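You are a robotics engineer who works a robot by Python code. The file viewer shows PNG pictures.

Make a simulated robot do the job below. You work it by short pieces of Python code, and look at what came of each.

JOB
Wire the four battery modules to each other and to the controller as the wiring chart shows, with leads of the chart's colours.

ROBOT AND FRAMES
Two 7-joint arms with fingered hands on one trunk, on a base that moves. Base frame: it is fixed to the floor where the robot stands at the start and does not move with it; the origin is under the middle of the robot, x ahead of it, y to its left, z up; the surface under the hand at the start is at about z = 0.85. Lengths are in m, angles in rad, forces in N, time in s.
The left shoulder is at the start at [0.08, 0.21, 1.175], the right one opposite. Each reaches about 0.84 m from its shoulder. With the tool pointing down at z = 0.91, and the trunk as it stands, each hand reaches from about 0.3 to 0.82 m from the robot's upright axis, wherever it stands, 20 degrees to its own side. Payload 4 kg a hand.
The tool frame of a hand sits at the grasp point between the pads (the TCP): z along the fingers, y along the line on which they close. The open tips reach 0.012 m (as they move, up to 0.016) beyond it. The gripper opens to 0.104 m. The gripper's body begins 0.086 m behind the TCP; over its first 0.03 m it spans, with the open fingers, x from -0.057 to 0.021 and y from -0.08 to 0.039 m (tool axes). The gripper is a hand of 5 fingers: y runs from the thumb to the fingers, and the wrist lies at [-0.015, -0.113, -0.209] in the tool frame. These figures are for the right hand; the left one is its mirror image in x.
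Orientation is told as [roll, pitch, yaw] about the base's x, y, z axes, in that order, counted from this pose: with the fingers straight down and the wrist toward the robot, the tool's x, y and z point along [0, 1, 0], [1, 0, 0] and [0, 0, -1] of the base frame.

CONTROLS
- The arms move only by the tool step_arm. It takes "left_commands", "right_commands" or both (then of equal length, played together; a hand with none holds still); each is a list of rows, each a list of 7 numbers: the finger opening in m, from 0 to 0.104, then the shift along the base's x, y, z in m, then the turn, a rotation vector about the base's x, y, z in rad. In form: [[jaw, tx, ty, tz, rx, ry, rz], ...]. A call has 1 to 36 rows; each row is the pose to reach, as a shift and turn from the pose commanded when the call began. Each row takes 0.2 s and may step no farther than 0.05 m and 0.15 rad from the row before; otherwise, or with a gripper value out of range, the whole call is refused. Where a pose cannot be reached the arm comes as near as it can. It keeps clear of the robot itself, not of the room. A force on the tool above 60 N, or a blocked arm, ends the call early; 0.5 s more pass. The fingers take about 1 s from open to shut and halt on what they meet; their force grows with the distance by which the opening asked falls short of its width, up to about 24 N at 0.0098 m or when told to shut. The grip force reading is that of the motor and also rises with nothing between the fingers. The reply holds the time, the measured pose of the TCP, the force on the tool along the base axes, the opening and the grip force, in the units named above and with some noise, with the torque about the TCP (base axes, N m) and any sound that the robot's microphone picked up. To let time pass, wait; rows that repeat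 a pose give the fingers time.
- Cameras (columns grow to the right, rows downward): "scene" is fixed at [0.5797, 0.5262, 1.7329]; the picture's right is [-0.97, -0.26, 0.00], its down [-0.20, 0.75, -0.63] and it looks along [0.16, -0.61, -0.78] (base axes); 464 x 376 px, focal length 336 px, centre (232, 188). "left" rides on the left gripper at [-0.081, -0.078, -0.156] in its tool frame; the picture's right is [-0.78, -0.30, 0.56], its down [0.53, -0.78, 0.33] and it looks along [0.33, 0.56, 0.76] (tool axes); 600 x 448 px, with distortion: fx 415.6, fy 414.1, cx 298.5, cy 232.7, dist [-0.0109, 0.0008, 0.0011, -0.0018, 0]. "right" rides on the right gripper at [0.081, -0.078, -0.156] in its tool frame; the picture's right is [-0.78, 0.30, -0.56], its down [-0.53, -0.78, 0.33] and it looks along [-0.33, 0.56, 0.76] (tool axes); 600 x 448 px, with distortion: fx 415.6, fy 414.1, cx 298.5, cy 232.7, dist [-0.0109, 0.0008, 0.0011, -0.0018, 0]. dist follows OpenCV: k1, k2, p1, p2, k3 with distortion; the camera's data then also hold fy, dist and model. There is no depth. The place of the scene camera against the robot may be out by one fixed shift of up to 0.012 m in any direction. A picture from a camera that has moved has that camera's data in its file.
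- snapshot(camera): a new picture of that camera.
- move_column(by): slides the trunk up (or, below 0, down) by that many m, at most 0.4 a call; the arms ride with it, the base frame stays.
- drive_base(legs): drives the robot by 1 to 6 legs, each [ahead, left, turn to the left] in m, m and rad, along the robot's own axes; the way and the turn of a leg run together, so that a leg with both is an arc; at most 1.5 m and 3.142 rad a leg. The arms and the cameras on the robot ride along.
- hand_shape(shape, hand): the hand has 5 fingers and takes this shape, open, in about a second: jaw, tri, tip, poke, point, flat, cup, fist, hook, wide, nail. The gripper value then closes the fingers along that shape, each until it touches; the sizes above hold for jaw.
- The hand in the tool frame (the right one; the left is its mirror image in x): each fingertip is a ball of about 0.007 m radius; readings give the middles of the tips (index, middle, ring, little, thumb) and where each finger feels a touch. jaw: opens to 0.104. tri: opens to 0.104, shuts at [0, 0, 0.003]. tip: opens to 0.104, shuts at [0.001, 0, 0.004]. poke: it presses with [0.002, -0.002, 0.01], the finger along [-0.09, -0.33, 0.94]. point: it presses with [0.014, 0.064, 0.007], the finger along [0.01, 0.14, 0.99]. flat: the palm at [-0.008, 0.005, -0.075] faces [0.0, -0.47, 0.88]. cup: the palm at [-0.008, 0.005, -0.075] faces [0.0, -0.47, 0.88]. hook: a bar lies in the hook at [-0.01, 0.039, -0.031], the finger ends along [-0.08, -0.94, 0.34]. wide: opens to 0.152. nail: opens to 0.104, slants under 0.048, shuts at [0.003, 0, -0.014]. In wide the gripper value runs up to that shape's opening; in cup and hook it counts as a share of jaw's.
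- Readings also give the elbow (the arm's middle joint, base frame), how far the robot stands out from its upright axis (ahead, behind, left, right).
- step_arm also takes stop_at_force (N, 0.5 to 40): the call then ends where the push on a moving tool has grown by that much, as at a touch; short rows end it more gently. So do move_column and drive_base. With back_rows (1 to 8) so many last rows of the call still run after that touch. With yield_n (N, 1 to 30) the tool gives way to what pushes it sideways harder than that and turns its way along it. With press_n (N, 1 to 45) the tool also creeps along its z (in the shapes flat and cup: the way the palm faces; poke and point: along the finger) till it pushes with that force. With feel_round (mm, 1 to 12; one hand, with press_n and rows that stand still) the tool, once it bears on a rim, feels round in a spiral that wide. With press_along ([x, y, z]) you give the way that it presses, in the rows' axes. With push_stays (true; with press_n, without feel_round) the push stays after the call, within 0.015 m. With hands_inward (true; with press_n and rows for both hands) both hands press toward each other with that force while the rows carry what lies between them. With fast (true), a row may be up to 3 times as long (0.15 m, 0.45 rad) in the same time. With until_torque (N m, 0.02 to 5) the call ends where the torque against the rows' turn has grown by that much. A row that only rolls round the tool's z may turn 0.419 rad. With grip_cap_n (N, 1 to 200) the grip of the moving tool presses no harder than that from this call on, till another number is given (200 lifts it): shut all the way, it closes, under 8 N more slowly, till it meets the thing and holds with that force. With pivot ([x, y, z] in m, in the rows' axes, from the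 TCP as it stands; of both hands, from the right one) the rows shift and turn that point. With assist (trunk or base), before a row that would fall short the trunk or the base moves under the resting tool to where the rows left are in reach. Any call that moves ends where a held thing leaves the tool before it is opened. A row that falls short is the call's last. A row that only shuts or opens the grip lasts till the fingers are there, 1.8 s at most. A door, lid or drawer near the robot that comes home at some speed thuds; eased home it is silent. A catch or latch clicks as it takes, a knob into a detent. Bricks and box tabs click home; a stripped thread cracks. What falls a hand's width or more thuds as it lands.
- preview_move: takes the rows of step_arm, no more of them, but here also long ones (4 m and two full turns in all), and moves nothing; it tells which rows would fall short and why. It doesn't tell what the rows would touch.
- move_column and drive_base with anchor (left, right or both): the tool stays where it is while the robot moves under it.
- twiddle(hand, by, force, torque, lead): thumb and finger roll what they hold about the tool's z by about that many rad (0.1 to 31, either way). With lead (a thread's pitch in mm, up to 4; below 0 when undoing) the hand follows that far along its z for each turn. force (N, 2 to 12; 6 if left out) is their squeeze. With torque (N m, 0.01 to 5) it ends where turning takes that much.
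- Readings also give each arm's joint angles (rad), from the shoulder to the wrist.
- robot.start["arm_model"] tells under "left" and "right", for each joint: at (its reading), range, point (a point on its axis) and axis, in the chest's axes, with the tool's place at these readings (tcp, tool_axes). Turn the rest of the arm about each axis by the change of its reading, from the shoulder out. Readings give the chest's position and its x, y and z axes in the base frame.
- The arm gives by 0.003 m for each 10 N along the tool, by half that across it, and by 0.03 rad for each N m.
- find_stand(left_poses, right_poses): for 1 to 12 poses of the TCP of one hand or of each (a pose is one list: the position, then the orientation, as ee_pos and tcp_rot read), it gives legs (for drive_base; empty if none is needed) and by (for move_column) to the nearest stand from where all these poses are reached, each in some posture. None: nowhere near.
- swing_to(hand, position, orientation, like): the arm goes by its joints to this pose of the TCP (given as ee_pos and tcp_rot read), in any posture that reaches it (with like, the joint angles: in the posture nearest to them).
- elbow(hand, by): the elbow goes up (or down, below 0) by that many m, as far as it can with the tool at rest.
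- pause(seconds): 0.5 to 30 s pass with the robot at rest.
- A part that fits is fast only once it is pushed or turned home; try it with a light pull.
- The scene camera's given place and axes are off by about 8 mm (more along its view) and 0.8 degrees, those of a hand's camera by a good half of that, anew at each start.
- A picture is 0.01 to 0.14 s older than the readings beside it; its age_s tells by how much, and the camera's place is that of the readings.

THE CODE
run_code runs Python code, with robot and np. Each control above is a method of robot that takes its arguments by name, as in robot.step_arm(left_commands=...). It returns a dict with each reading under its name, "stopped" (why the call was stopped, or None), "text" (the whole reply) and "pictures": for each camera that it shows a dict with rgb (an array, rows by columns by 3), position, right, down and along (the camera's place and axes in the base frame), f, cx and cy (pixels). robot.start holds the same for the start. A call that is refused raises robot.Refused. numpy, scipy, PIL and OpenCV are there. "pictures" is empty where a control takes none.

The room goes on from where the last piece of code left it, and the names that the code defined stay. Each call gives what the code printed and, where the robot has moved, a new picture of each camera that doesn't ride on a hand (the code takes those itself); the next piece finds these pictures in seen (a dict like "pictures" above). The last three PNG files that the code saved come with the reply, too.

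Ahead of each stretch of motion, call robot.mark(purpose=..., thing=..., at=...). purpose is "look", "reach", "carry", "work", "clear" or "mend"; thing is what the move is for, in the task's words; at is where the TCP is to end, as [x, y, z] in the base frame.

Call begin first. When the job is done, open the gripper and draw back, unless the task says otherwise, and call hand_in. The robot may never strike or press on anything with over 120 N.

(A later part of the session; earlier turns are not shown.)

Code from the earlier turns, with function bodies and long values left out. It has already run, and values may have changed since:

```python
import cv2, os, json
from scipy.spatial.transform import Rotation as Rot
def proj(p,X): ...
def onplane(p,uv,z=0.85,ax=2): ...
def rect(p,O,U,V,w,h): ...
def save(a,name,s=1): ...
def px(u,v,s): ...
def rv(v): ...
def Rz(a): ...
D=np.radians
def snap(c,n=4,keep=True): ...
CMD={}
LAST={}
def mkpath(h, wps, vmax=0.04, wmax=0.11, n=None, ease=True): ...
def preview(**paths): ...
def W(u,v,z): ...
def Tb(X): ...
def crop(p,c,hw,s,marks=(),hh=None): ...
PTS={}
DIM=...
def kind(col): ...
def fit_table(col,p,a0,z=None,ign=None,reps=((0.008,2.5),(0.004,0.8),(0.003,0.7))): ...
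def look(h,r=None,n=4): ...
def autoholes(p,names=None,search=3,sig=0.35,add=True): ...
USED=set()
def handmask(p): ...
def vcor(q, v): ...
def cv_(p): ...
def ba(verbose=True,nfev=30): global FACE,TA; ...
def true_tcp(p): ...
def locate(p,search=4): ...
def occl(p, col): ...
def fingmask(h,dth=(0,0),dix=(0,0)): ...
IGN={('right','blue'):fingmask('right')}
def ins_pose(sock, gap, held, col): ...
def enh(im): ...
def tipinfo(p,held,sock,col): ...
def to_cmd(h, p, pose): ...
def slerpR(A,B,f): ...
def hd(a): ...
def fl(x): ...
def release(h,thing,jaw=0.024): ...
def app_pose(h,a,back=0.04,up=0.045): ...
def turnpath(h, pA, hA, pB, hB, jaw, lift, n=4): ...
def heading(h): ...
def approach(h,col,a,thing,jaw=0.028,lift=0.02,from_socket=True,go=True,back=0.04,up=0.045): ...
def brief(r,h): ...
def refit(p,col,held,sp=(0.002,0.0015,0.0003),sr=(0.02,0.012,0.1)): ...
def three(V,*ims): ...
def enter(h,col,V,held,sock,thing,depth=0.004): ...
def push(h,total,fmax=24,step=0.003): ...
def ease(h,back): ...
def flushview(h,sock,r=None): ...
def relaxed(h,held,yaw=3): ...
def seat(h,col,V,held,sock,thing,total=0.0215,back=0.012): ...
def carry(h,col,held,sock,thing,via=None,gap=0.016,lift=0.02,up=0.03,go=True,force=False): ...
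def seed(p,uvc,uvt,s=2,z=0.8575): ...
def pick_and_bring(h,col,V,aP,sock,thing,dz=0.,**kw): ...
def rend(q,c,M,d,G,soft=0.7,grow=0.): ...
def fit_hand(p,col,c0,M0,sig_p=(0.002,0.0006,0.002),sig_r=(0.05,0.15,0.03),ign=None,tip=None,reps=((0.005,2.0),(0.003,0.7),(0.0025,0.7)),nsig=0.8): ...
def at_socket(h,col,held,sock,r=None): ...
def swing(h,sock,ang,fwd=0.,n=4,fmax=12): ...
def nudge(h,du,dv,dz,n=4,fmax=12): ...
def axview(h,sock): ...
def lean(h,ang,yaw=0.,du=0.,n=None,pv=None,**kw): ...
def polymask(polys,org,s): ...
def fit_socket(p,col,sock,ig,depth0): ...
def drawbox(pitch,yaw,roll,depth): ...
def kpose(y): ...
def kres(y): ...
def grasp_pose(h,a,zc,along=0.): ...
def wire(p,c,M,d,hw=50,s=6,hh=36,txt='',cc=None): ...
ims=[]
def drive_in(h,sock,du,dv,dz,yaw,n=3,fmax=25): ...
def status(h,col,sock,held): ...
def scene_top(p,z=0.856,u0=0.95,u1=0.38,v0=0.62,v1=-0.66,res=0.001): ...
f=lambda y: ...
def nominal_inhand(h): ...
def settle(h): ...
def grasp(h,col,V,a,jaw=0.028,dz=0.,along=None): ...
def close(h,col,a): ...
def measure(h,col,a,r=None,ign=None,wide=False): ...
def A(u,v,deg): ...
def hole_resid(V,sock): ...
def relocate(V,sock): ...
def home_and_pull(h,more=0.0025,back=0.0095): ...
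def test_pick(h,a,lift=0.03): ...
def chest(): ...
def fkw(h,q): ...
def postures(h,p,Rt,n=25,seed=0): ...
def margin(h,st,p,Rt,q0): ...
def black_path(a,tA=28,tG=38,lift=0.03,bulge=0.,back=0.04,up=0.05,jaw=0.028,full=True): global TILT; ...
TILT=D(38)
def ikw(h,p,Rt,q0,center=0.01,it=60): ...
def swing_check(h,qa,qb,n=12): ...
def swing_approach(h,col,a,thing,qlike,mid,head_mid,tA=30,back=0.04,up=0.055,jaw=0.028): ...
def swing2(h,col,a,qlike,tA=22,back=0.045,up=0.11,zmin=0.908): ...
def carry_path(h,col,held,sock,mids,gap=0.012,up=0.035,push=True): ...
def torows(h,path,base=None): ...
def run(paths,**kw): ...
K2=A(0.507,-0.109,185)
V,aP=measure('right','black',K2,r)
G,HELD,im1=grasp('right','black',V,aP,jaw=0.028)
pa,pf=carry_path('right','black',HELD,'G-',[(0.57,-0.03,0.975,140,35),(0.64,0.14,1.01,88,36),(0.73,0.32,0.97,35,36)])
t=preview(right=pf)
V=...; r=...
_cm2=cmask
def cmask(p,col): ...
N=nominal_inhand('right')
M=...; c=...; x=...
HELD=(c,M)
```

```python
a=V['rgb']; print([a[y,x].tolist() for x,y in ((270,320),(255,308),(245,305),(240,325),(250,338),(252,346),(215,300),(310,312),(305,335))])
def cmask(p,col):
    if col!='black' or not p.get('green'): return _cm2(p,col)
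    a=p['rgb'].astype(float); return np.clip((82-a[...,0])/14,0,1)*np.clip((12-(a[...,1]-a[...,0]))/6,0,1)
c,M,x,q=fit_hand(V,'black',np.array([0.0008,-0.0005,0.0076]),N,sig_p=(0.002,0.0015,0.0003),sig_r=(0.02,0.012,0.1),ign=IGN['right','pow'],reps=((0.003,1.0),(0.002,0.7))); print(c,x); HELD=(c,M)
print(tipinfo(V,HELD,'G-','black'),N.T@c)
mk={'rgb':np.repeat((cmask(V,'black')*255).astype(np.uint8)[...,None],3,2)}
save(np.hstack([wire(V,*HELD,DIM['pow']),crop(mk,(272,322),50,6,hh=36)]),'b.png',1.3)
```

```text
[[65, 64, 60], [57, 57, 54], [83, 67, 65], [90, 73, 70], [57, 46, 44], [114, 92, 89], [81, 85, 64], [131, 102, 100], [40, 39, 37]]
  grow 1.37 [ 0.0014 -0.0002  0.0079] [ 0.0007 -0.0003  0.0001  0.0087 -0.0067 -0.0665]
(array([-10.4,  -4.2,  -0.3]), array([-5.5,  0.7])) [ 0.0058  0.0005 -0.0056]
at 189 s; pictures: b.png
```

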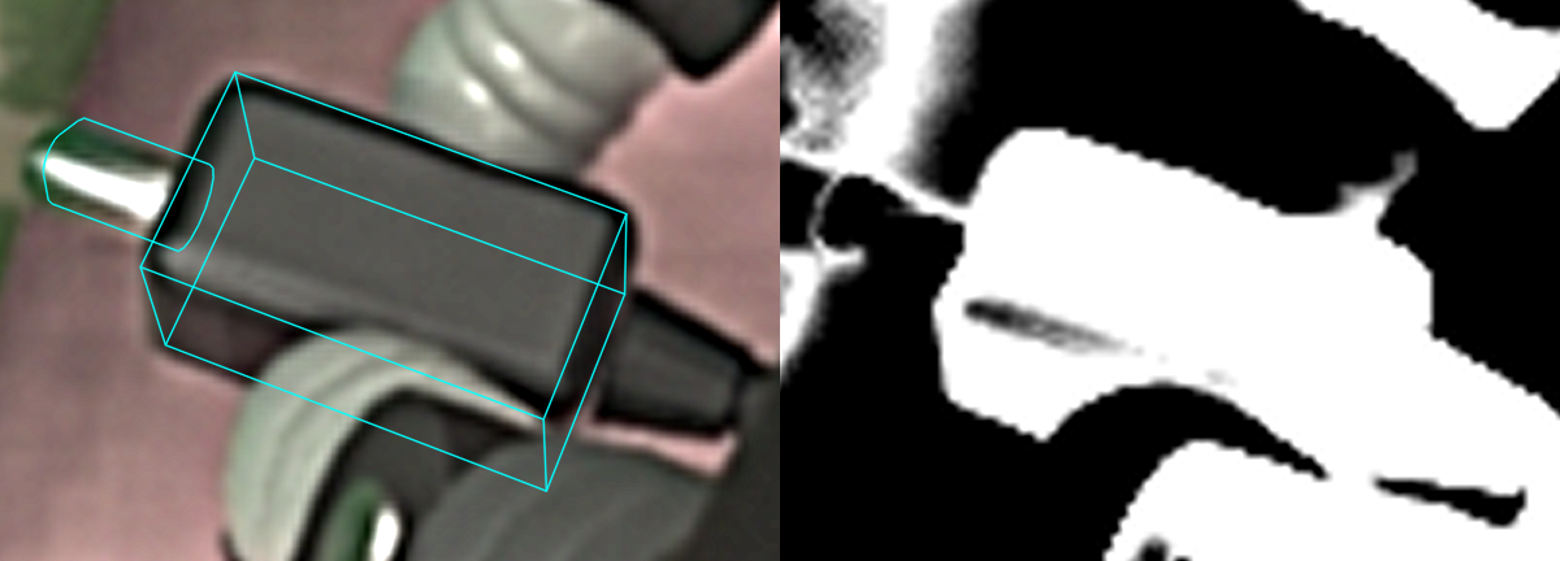

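```python
c,M,x,q=fit_hand(V,'black',HELD[0],HELD[1]@rv([0,D(-2),0]),sig_p=(0.002,0.0015,0.0003),sig_r=(0.02,0.005,0.1),ign=IGN['right','pow'],reps=((0.002,0.7),)); HELD=(c,M)
print(tipinfo(V,HELD,'G-','black'))
def enter2(h,col,V,held,sock,thing,depth=0.003,yaw=0.,dv=0.):
    # like enter, with a little lead in yaw and sideways over the last rows, as the thumb gives under load
    d=DIM[kind(col)]; g0=-tipinfo(V,held,sock,col)[0][0]/1000
    gaps=[g for g in (0.011,0.007,0.004,0.002,0.0,-0.0016) if g<g0-0.002]+[-depth]; path=[]
    for g in gaps:
        p_,R_=to_cmd(h,V,ins_pose(sock,g,held,col)); f=max(0,-g/depth)
        path.append((p_+W(0,dv*f,0),Rz(yaw*f)@R_,0))
    if Rot.from_matrix(path[0][1]@CMD[h][1].T).magnitude()>0.07: path=mkpath(h,[path[0]],wmax=0.07,ease=False)+path[1:]
    robot.mark(purpose="work",thing=thing,at=fl(ins_pose(sock,-d['Lp'],held,col)[0]))
    r=run({h:path}); brief(r,h); return r
r=enter2('right','black',V,HELD,'G-','push black plug into green minus')
save(axview('right','G-'),'a.png')
```

```text
grow 1.29 (array([-10.4,  -3.9,   0.5]), array([-4.7,  2.7]))
pos [0.8533 0.3924 0.8959] F [-2.   0.2 -0.7] w 0.013 gf 12.1 q [-0.253, 0.956, -0.763, 0.721, -0.199, -1.662, 2.592] elbow z 1.0659 t 190.4
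   right_touch: [[0.0006, 0.0087, 0.0031], -, -, -, [0.0006, -0.0076, 0.0019]]
tips [0.0004, 0.0124, 0.0036] [-0.0017, -0.0129, 0.0019] torque [ 0.0138 -0.0176 -0.01  ]
at 191 s; pictures: scene, a.png
```

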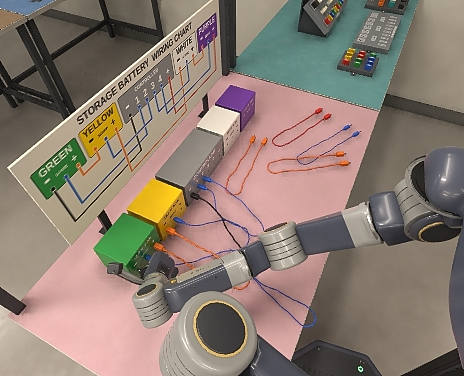

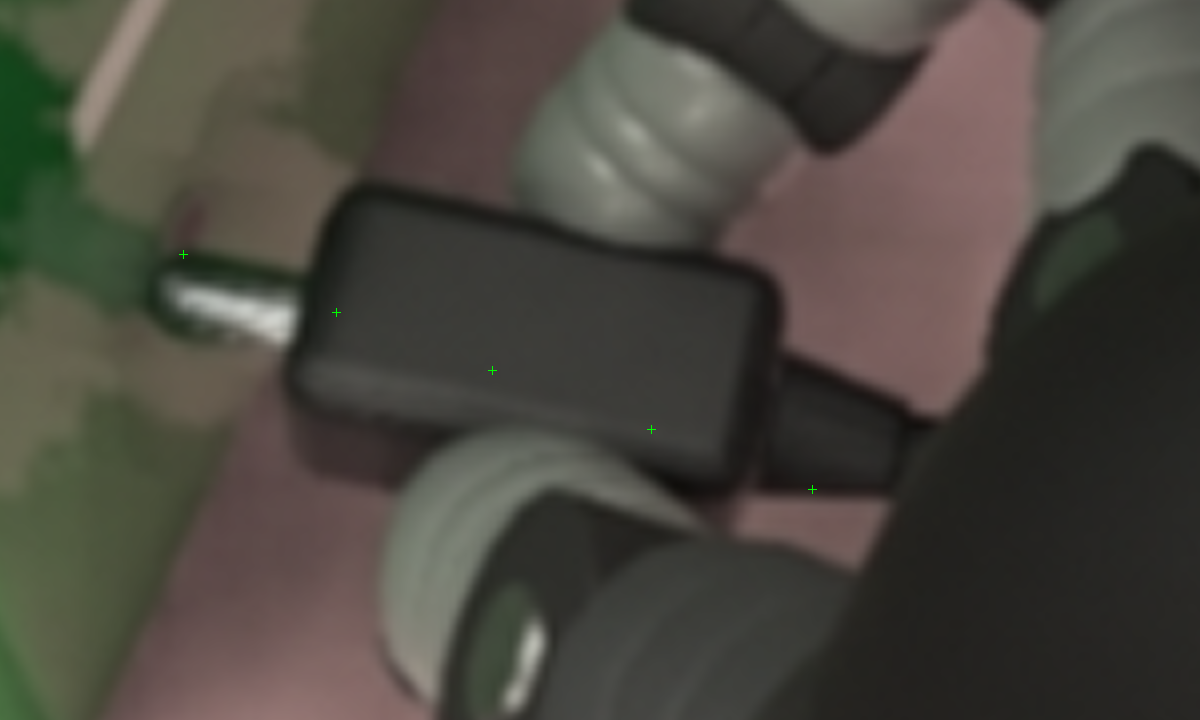

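```python
E=look('right',None,8); q=cv_(E); m=PTS['G-']; uv0=proj(q,m)
J=np.array([(proj(q,m+W(*e)*0.001)-uv0) for e in np.eye(3)]).T; print(J)
save(enh(crop(E,(240,318),30,16,marks=[uv0],hh=22)),'a.png')
E['green']=True
for pt in (0,-5,-10):
    c,M,x,q2=fit_hand(E,'black',HELD[0],HELD[1]@rv([0,D(pt),0]),sig_p=(0.002,0.0015,0.0003),sig_r=(0.05,0.002,0.2),ign=IGN['right','pow'],reps=((0.003,1.0),(0.002,0.7))); print(pt,tipinfo(E,(c,M),'G-','black'))
    ims=([] if pt==0 else ims)+[wire(E,c,M,DIM['pow'],txt=str(pt),cc=np.array([272,326.]))]
save(np.vstack([np.hstack(ims[:2]),np.hstack([ims[2],enh(crop(E,(272,326),50,6,hh=36))])]),'b.png',1.3)
```

```text
[[-1.8941 -0.9007 -0.2091]
 [-0.7071  1.8315 -0.7993]]
  grow 1.27 0 (array([-0.2,  4.6,  1.3]), array([11.6,  0. ]))
  grow 0.36 -5 (array([0.2, 5.4, 3.2]), array([14.6,  4.9]))
  grow 0.44 -10 (array([-0.2,  6. ,  5. ]), array([16.5,  9.9]))
at 192 s; pictures: a.png, b.png
```

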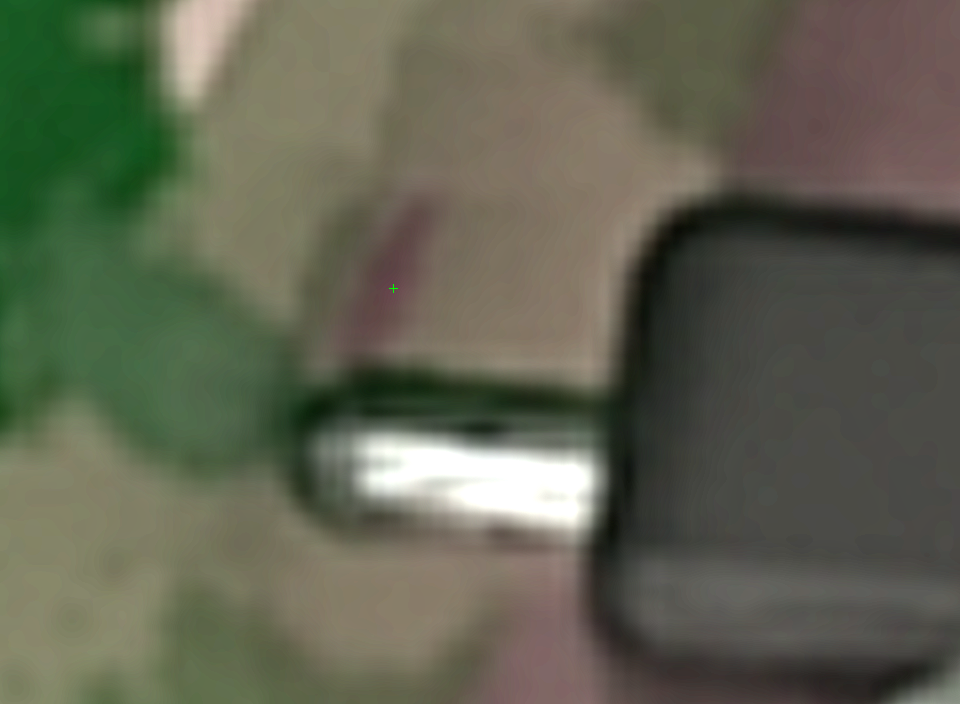

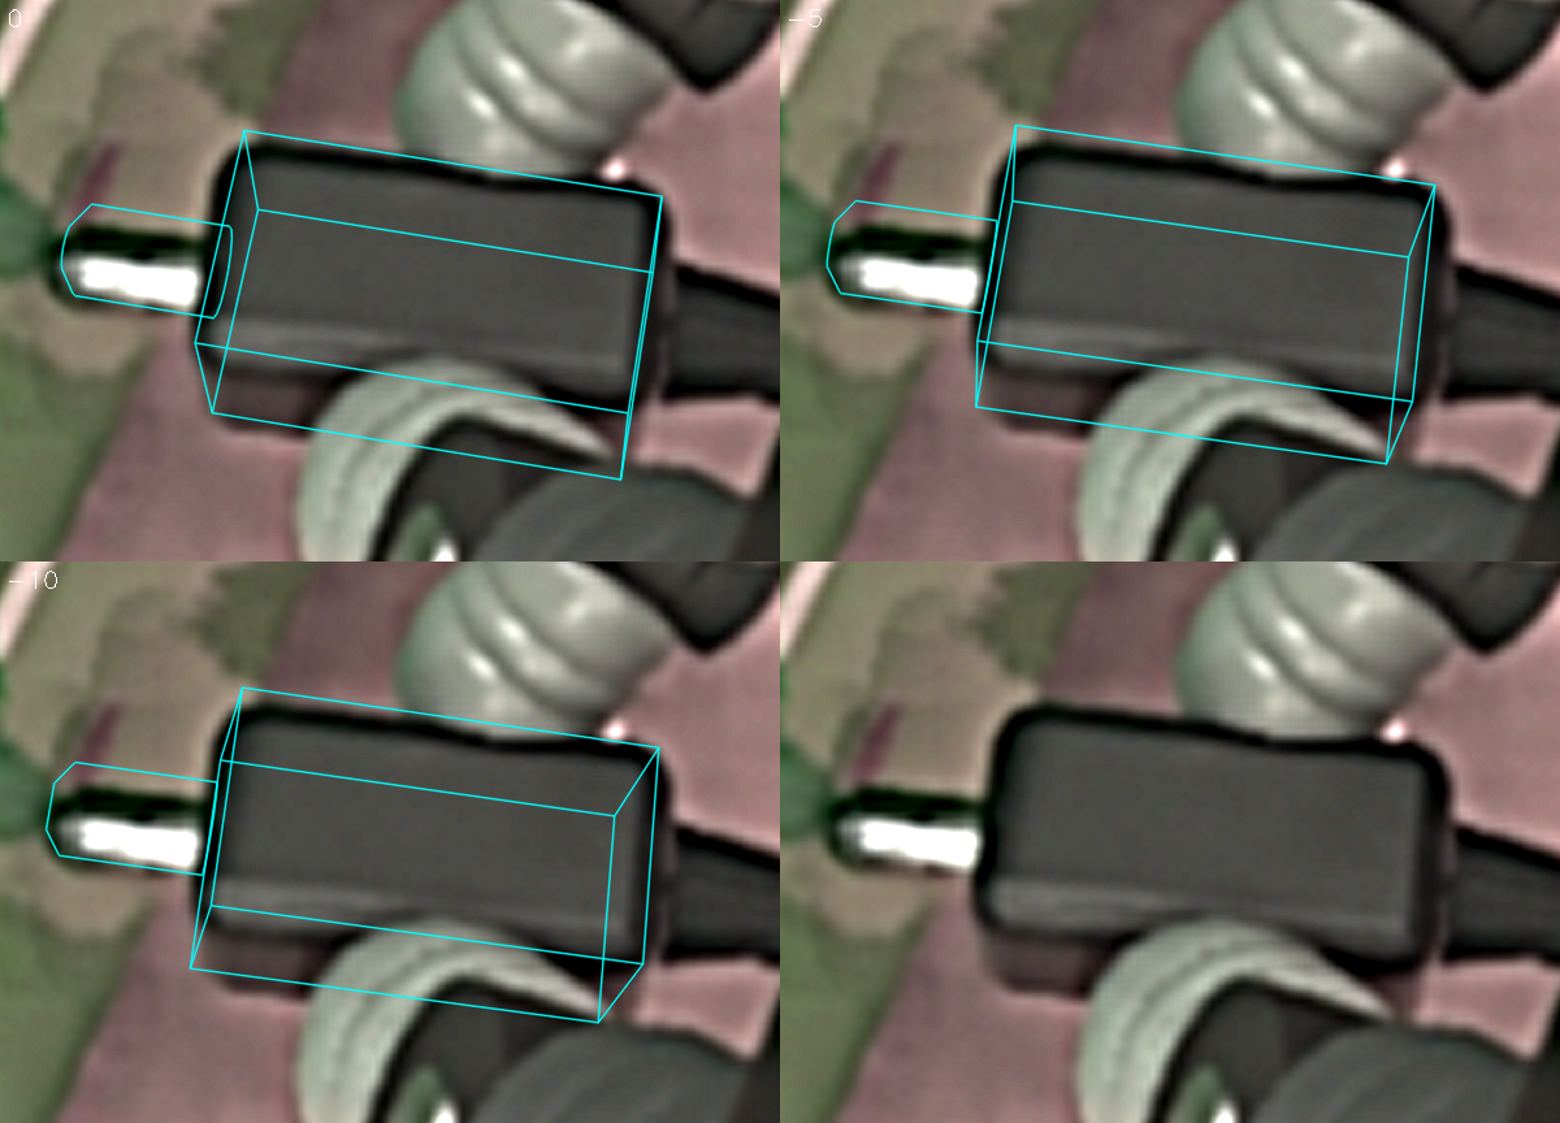

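```python
robot.mark(purpose="mend",thing="re-aim the black plug at green minus",at=fl(CMD['right'][0]+W(-0.007,-0.002,-0.002)))
p0,Ra=CMD['right']
r=run({'right':[(p0+W(-0.007,-0.002,-0.002)*f,Rz(D(-3)*f)@Ra,0) for f in (0.5,0.85,1)]}); brief(r,'right'); settle('right')
V=look('right',r,6); V['green']=True; USED.add('G-'); print(locate(V)); USED.discard('G-'); relocate(V,'G-')
c,M,x,q2=fit_hand(V,'black',HELD[0],HELD[1],sig_p=(0.002,0.0015,0.0003),sig_r=(0.05,0.002,0.2),ign=IGN['right','pow'],reps=((0.003,1.0),(0.002,0.7))); print(c,np.degrees(x[3:]),tipinfo(V,(c,M),'G-','black'))
save(np.hstack([wire(V,c,M,DIM['pow']),crop(V,(245,322),50,6,marks=[proj(cv_(V),PTS['G-'])],hh=36)]),'b.png',1.3)
```

```text
pos [0.8481 0.3907 0.8936] F [0.2 0.2 0.8] w 0.0128 gf 11.0 q [-0.274, 0.962, -0.75, 0.695, -0.201, -1.689, 2.634] elbow z 1.0683 t 192.5
   right_touch: [[0.0014, 0.0082, 0.0031], -, -, -, [0.0002, -0.0066, 0.0034]]
([], None)
target hole [-2.1  2.8] 0.18 37
view offset [-1.1 -2.2  0.4 -0.  -0.  -0.2] left [ 0.1 -0.2]
  grow 1.35 [0.0013 0.     0.0077] [ 1.4628 -0.0075  1.0975] (array([-5. , -3.3, -1.5]), array([-1.6,  0.1]))
at 194 s; pictures: scene, b.png
```

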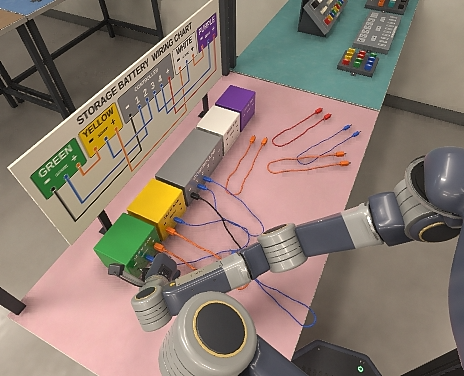

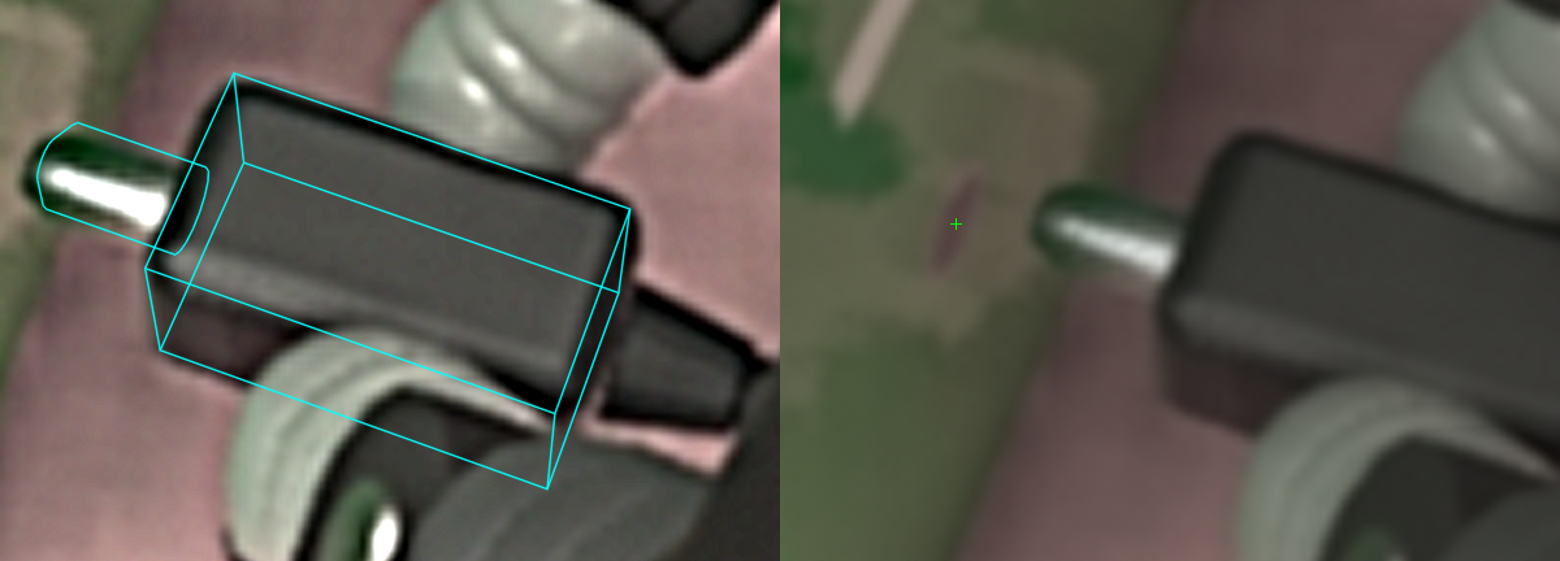

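```python
robot.mark(purpose="work",thing="push black plug into green minus",at=fl(CMD['right'][0]+W(0.015,0.003,0)))
p0,Ra=CMD['right']
r=run({'right':[(p0+W(*e),Ra,0) for e in ((0.0015,0.002,0),(0.003,0.0027,0),(0.0048,0.0027,0),(0.0063,0.0027,0),(0.0075,0.0027,0))]}); brief(r,'right')
save(axview('right','G-'),'a.png')
```

```text
pos [0.8549 0.3931 0.8942] F [-1.4 -0.7  0.1] w 0.014 gf 10.9 q [-0.293, 0.988, -0.742, 0.637, -0.194, -1.665, 2.634] elbow z 1.0733 t 195.0
   right_touch: [[0.0004, 0.0082, 0.0034], -, -, -, [0.0, -0.0074, 0.0025]]
tips [0.0004, 0.0124, 0.0036] [-0.0001, -0.0133, 0.001] torque [-0.0098 -0.002   0.    ]
at 195 s; pictures: scene, a.png
```

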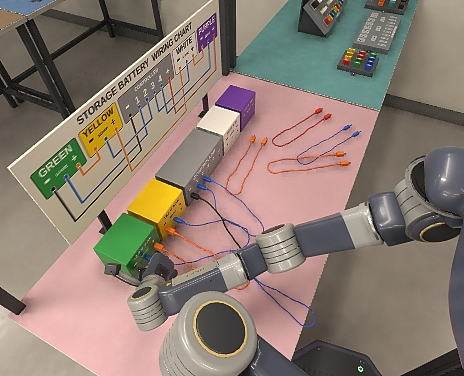

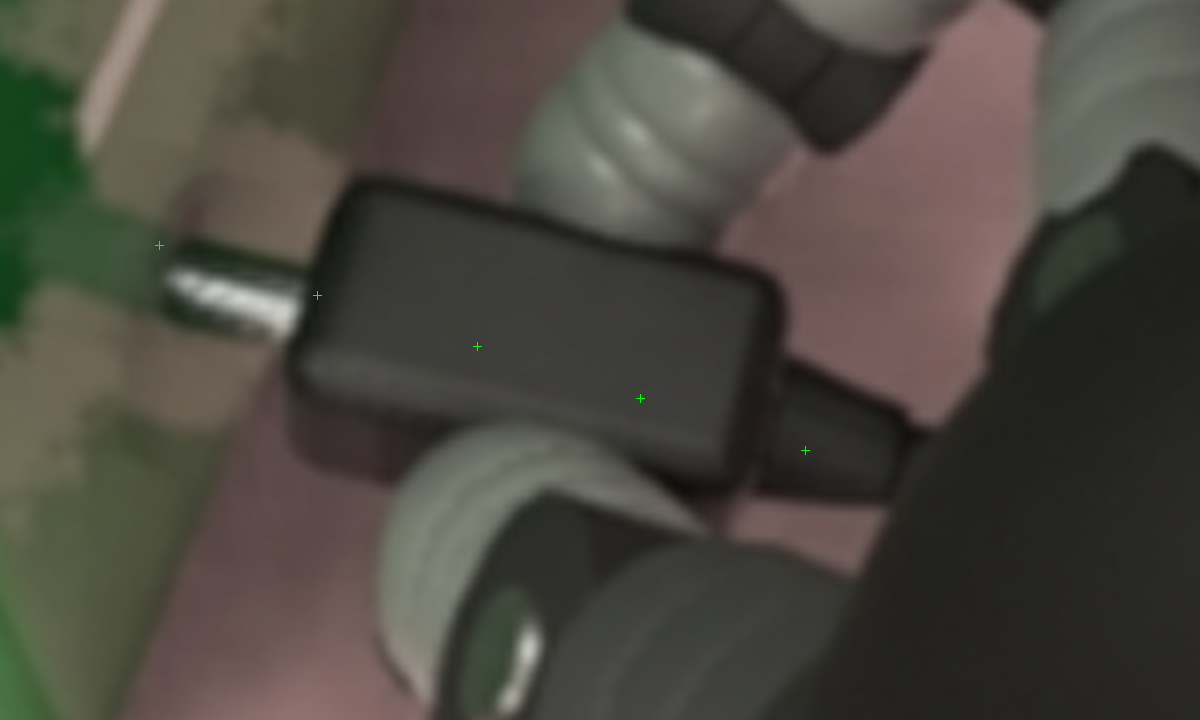

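```python
E2=look('right',None,8)
def enh2(im,k=2.2):
    a=im.astype(float); m=a.mean((0,1)); return np.clip((a-m)*k+110,0,255).astype(np.uint8)
save(np.vstack([np.hstack([enh2(crop(p,(236,316),18,20,hh=16)) for p in (E,E2)]),np.hstack([enh2(crop(V,(228,314),18,20,hh=16)),crop(E2,(236,316),18,20,hh=16)])]),'a.png')
print(Tb(E2['tp']),Tb(E['tp']),Tb(V['tp']),Tb(CMD['right'][0]))
```

```text
[0.8529 0.3931 0.8945] [0.8546 0.3929 0.8964] [0.8483 0.3918 0.8932] [0.8556 0.3942 0.8938]
at 197 s; pictures: a.png
```

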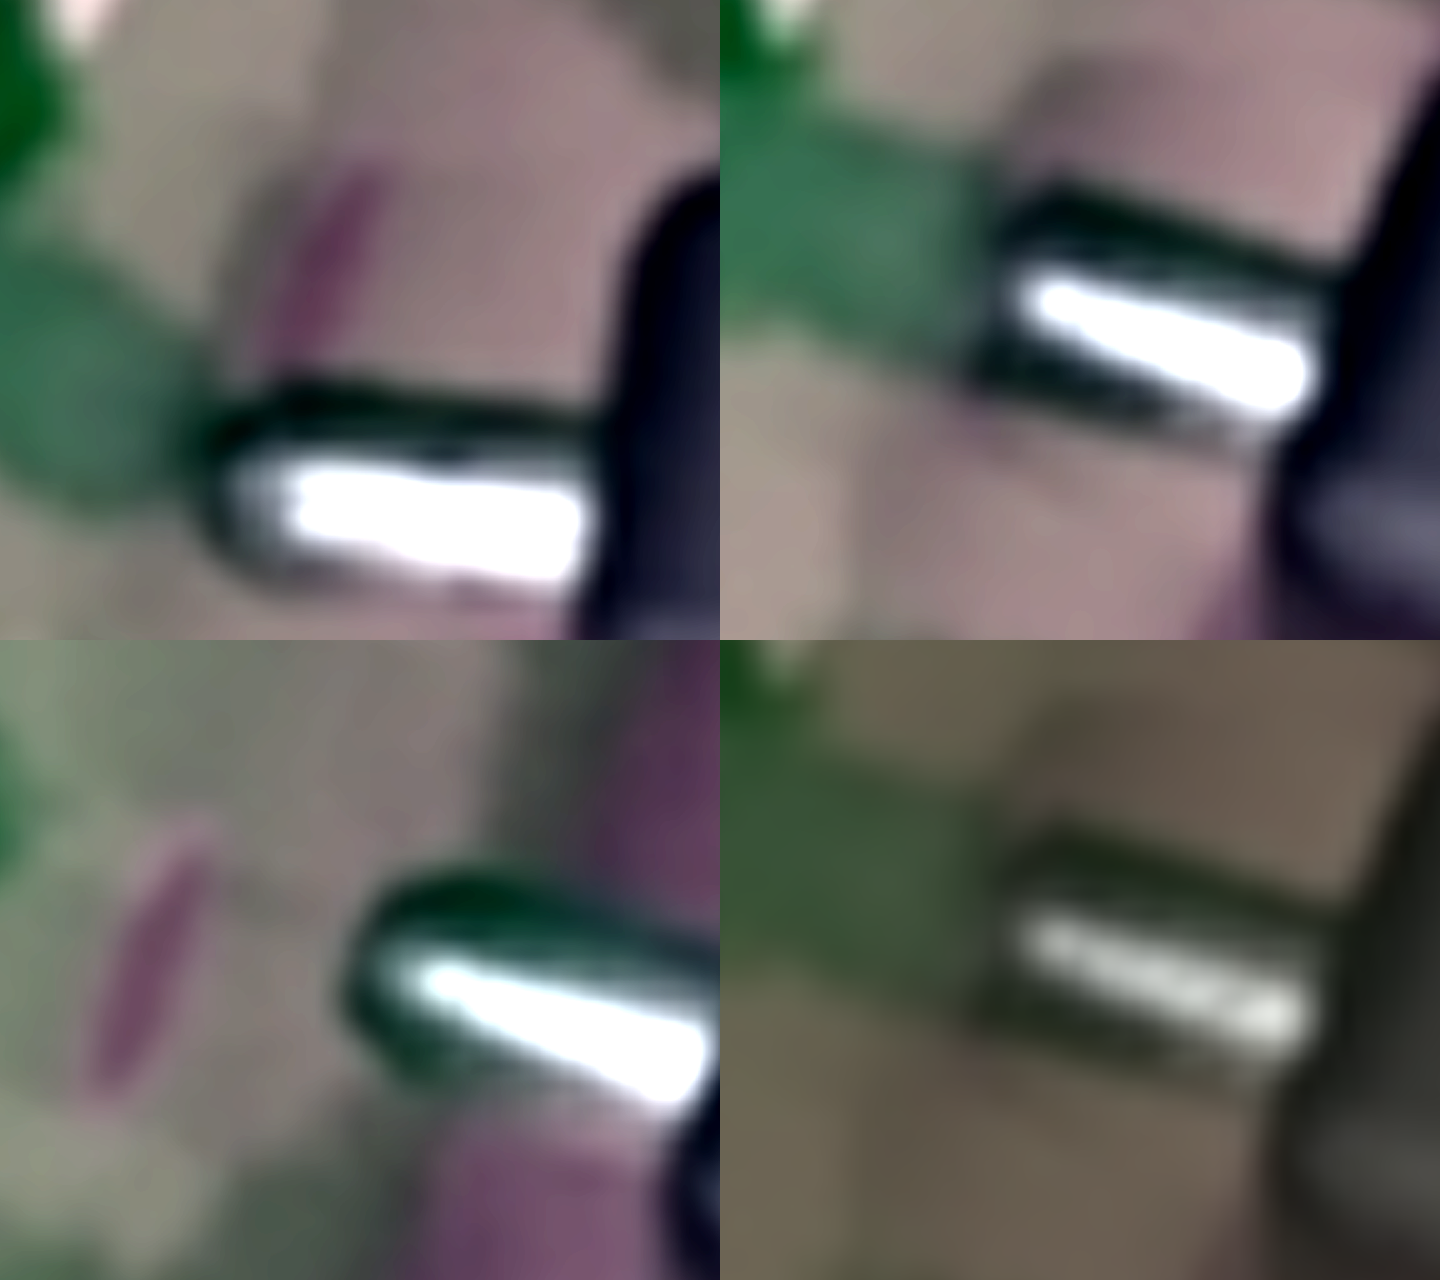

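```python
p0,Ra=CMD['right']; print(preview(right=[(p0+W(0.016,0.002,0),Rz(D(-6))@Ra,0)]).split('\n')[0])
r=drive_in('right','G-',0.0055,0.0008,0,D(-3))
save(axview('right','G-'),'a.png')
```

```text
every row is in reach
pos [0.8594 0.3945 0.8942] F [-5.8 -2.5  0.7] w 0.0118 gf 23.7 q [-0.337, 1.037, -0.719, 0.527, -0.183, -1.653, 2.679] elbow z 1.0817 t 197.6
   right_touch: [[-0.0007, 0.009, 0.0029], -, -, -, [-0.0007, -0.0052, 0.0013]]
tips [0.0004, 0.0124, 0.0036] [-0.0014, -0.0108, 0.0021] torque [ 0.0294  0.006  -0.08  ]
at 198 s; pictures: scene, a.png
```

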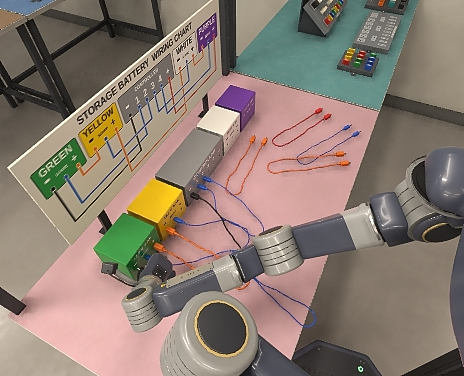

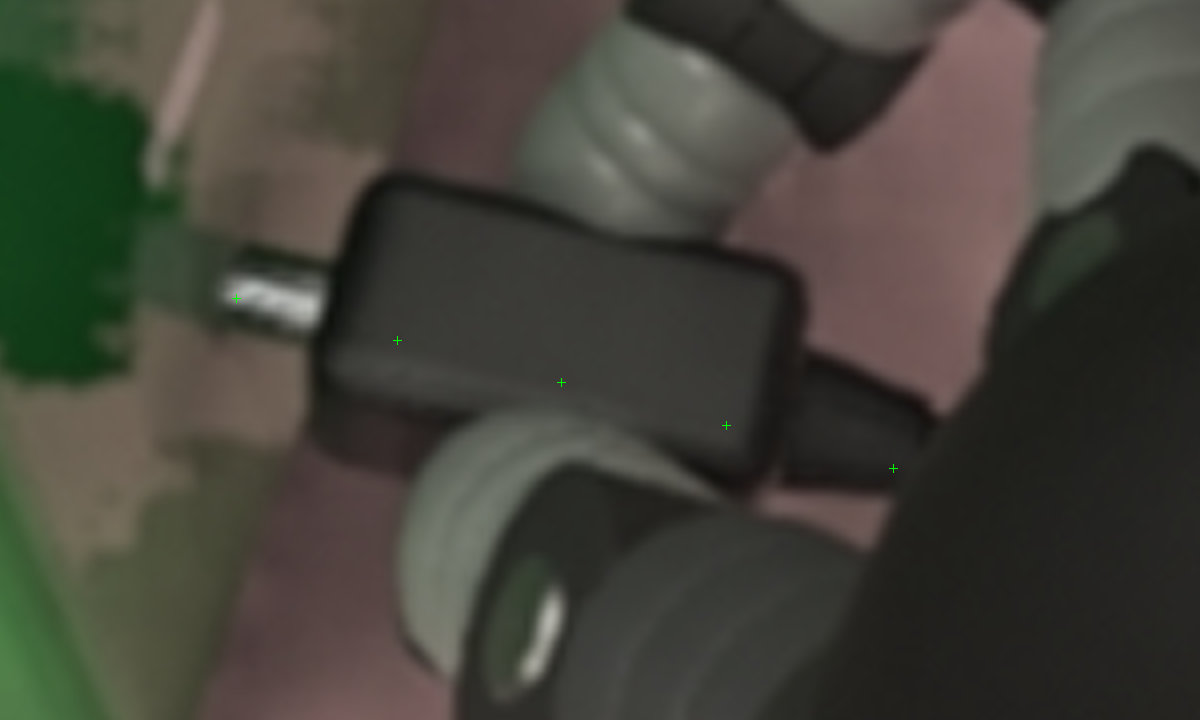

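```python
r=drive_in('right','G-',0.007,0.001,-0.0003,D(-4))
if 'snap' in r['text']: r=home_and_pull('right'); USED.add('G-')
save(axview('right','G-'),'a.png')
```

```text
pos [0.8638 0.3953 0.8952] F [-10.7  -2.2   2.1] w 0.0117 gf 24.1 q [-0.41, 1.127, -0.688, 0.318, -0.161, -1.604, 2.737] elbow z 1.1074 t 198.7
   right_touch: [[0.0004, 0.0086, 0.003], -, -, -, [-0.001, -0.006, 0.0024]]
   heard: snap
pos [0.8633 0.3956 0.8949] F [ 0.2 -1.7  1. ] w 0.0116 gf 24.3 q [-0.394, 1.101, -0.691, 0.379, -0.171, -1.628, 2.737] elbow z 1.1017 t 199.7
   right_touch: [[0.0012, 0.009, 0.005], -, -, -, [-0.0002, -0.0066, 0.0018]]
tips [0.0004, 0.0124, 0.0036] [-0.0004, -0.0112, 0.0024] torque [-0.0334  0.0136  0.03  ]
at 200 s; pictures: scene, a.png
```

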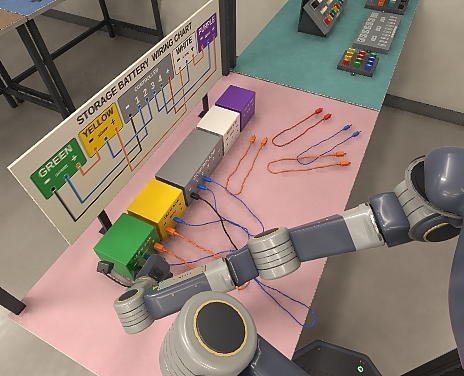

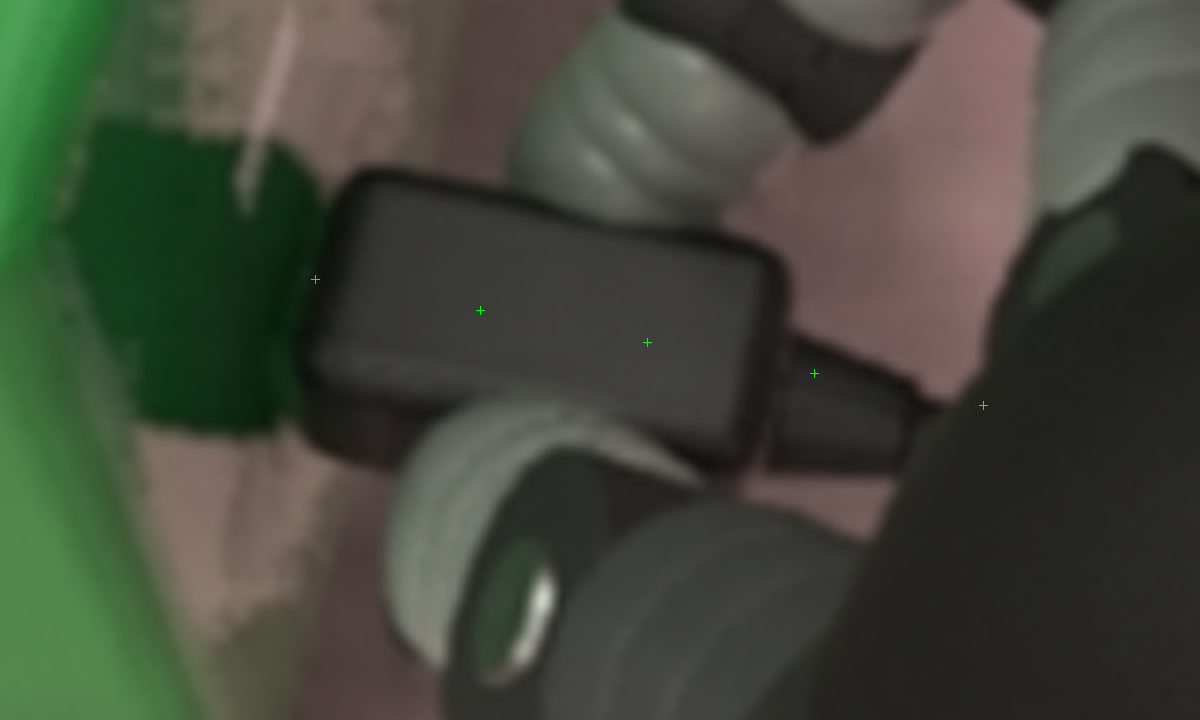

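```python
E=look('right',None,4); save(E['rgb'],'a.png',2)
print(Tb(onplane(cv_(V),px(870,295,1.5),0.8555)))
S1=snap('scene',8); save(scene_top(S1,u1=0.33),'b.png',1.2)
```

```text
[0.6879 0.2224 0.8555]
at 200 s; pictures: a.png, b.png
```

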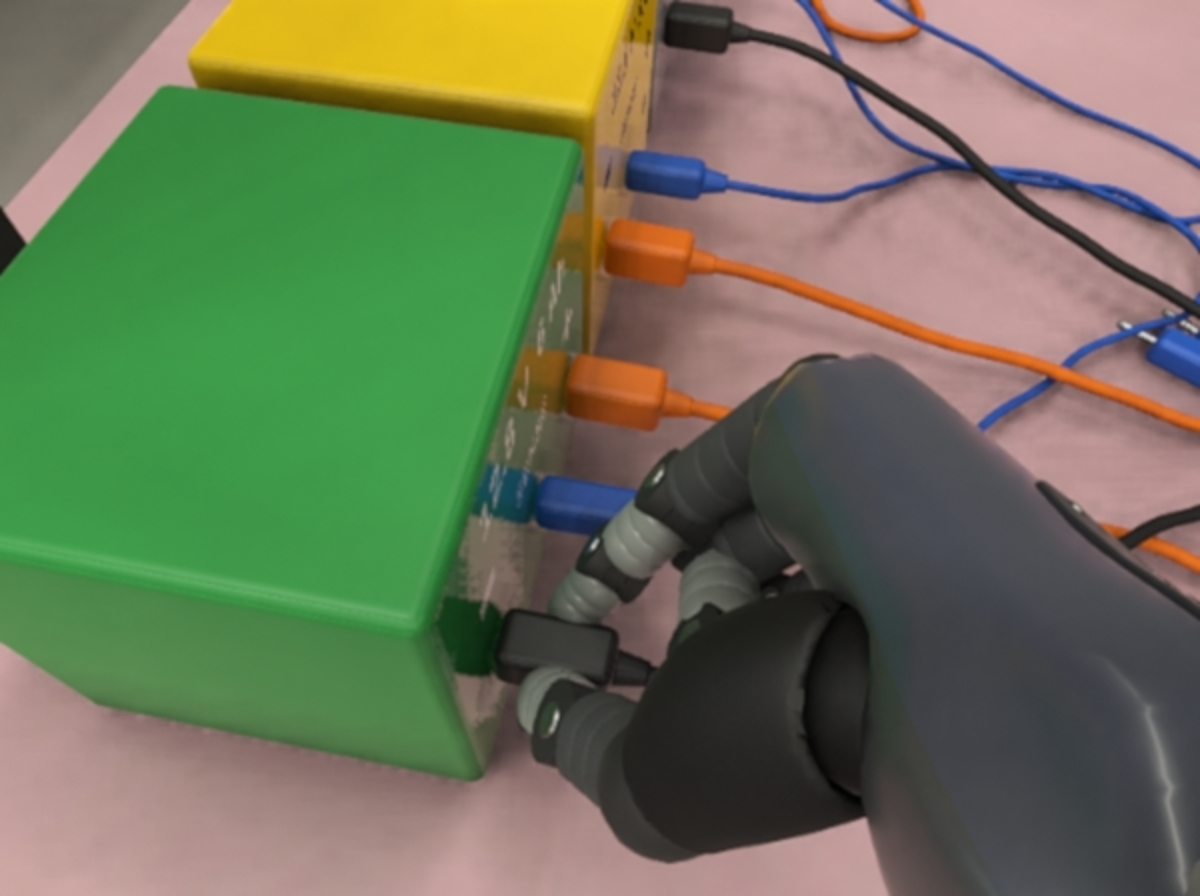

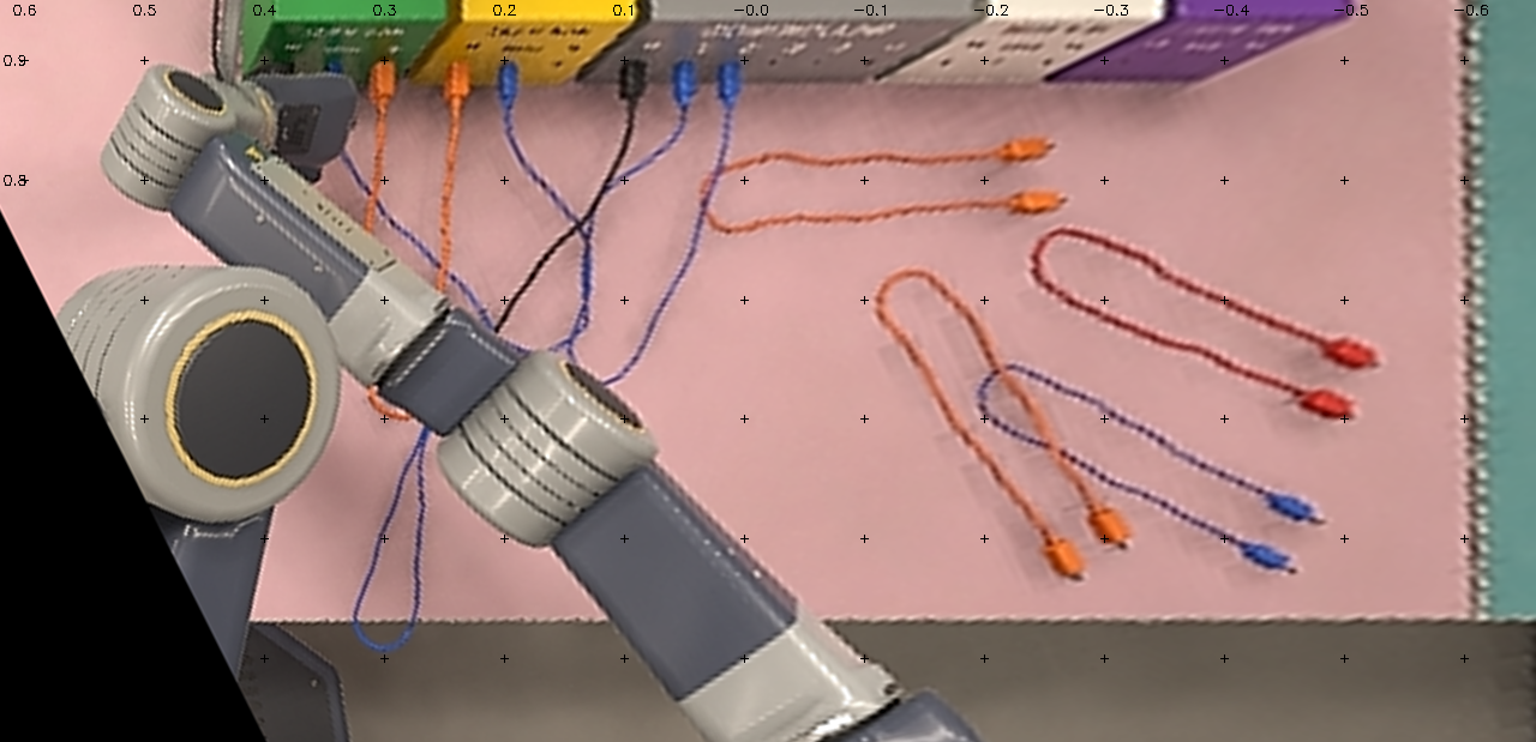

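```python
TILT=D(32)
release('right','black lead plug in green minus',0.025)
aC=A(0.675,0.222,-15)
p0,Ra=CMD['right']; pa_,Rg,pg=app_pose('right',aC,0.05,0.085)
path=mkpath('right',[(p0+W(-0.022,0,0.038),Ra,0.025),(W(0.74,0.33,0.965),slerpR(Ra,Rg,0.5),0.022),(pa_,Rg,0.02)],vmax=0.035); print(preview(right=path).split('\n')[0])
robot.mark(purpose="reach",thing="plug of the third blue lead",at=fl(pg))
r=run({'right':path}); brief(r,'right')
V=look('right',r,6); print(locate(V))
save(V['rgb'],'a.png',2)
def topview(p,uc,vc,hw,res=0.0002,z=0.8555):
    n=int(2*hw/res); im=rect(cv_(p),W(uc+hw,vc+hw,z),W(0,-res,0),W(-res,0,0),n,n)
    for u in np.arange(np.ceil((uc-hw)*50)/50,uc+hw,0.02):
        cv2.putText(im,f'{u:.2f}',(2,int((uc+hw-u)/res)+4),0,0.4,(0,0,0))
        for v in np.arange(np.ceil((vc-hw)*50)/50,vc+hw,0.02):
            cv2.drawMarker(im,(int((vc+hw-v)/res),int((uc+hw-u)/res)),(0,0,0),cv2.MARKER_CROSS,5,1); cv2.putText(im,f'{v:.2f}',(int((vc+hw-v)/res)-14,12),0,0.4,(0,0,0))
    return im
save(topview(V,0.67,0.22,0.1),'b.png')
```

```text
every row is in reach
pos [0.6233 0.2363 0.9467] F [ 0.  -0.1 -0.4] w 0.0198 gf 0.0 q [-1.288, 0.297, 0.819, 1.883, -1.138, -2.014, 2.126] elbow z 0.9588 t 204.8
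([('C3', [-0.1, 0.1]), ('C4', [-0.0, -0.0]), ('C+', [0.0, 0.0])], array([ 0.5,  0.9, -0.9,  1. ,  0.4,  1. ]))
at 205 s; pictures: scene, a.png, b.png
```

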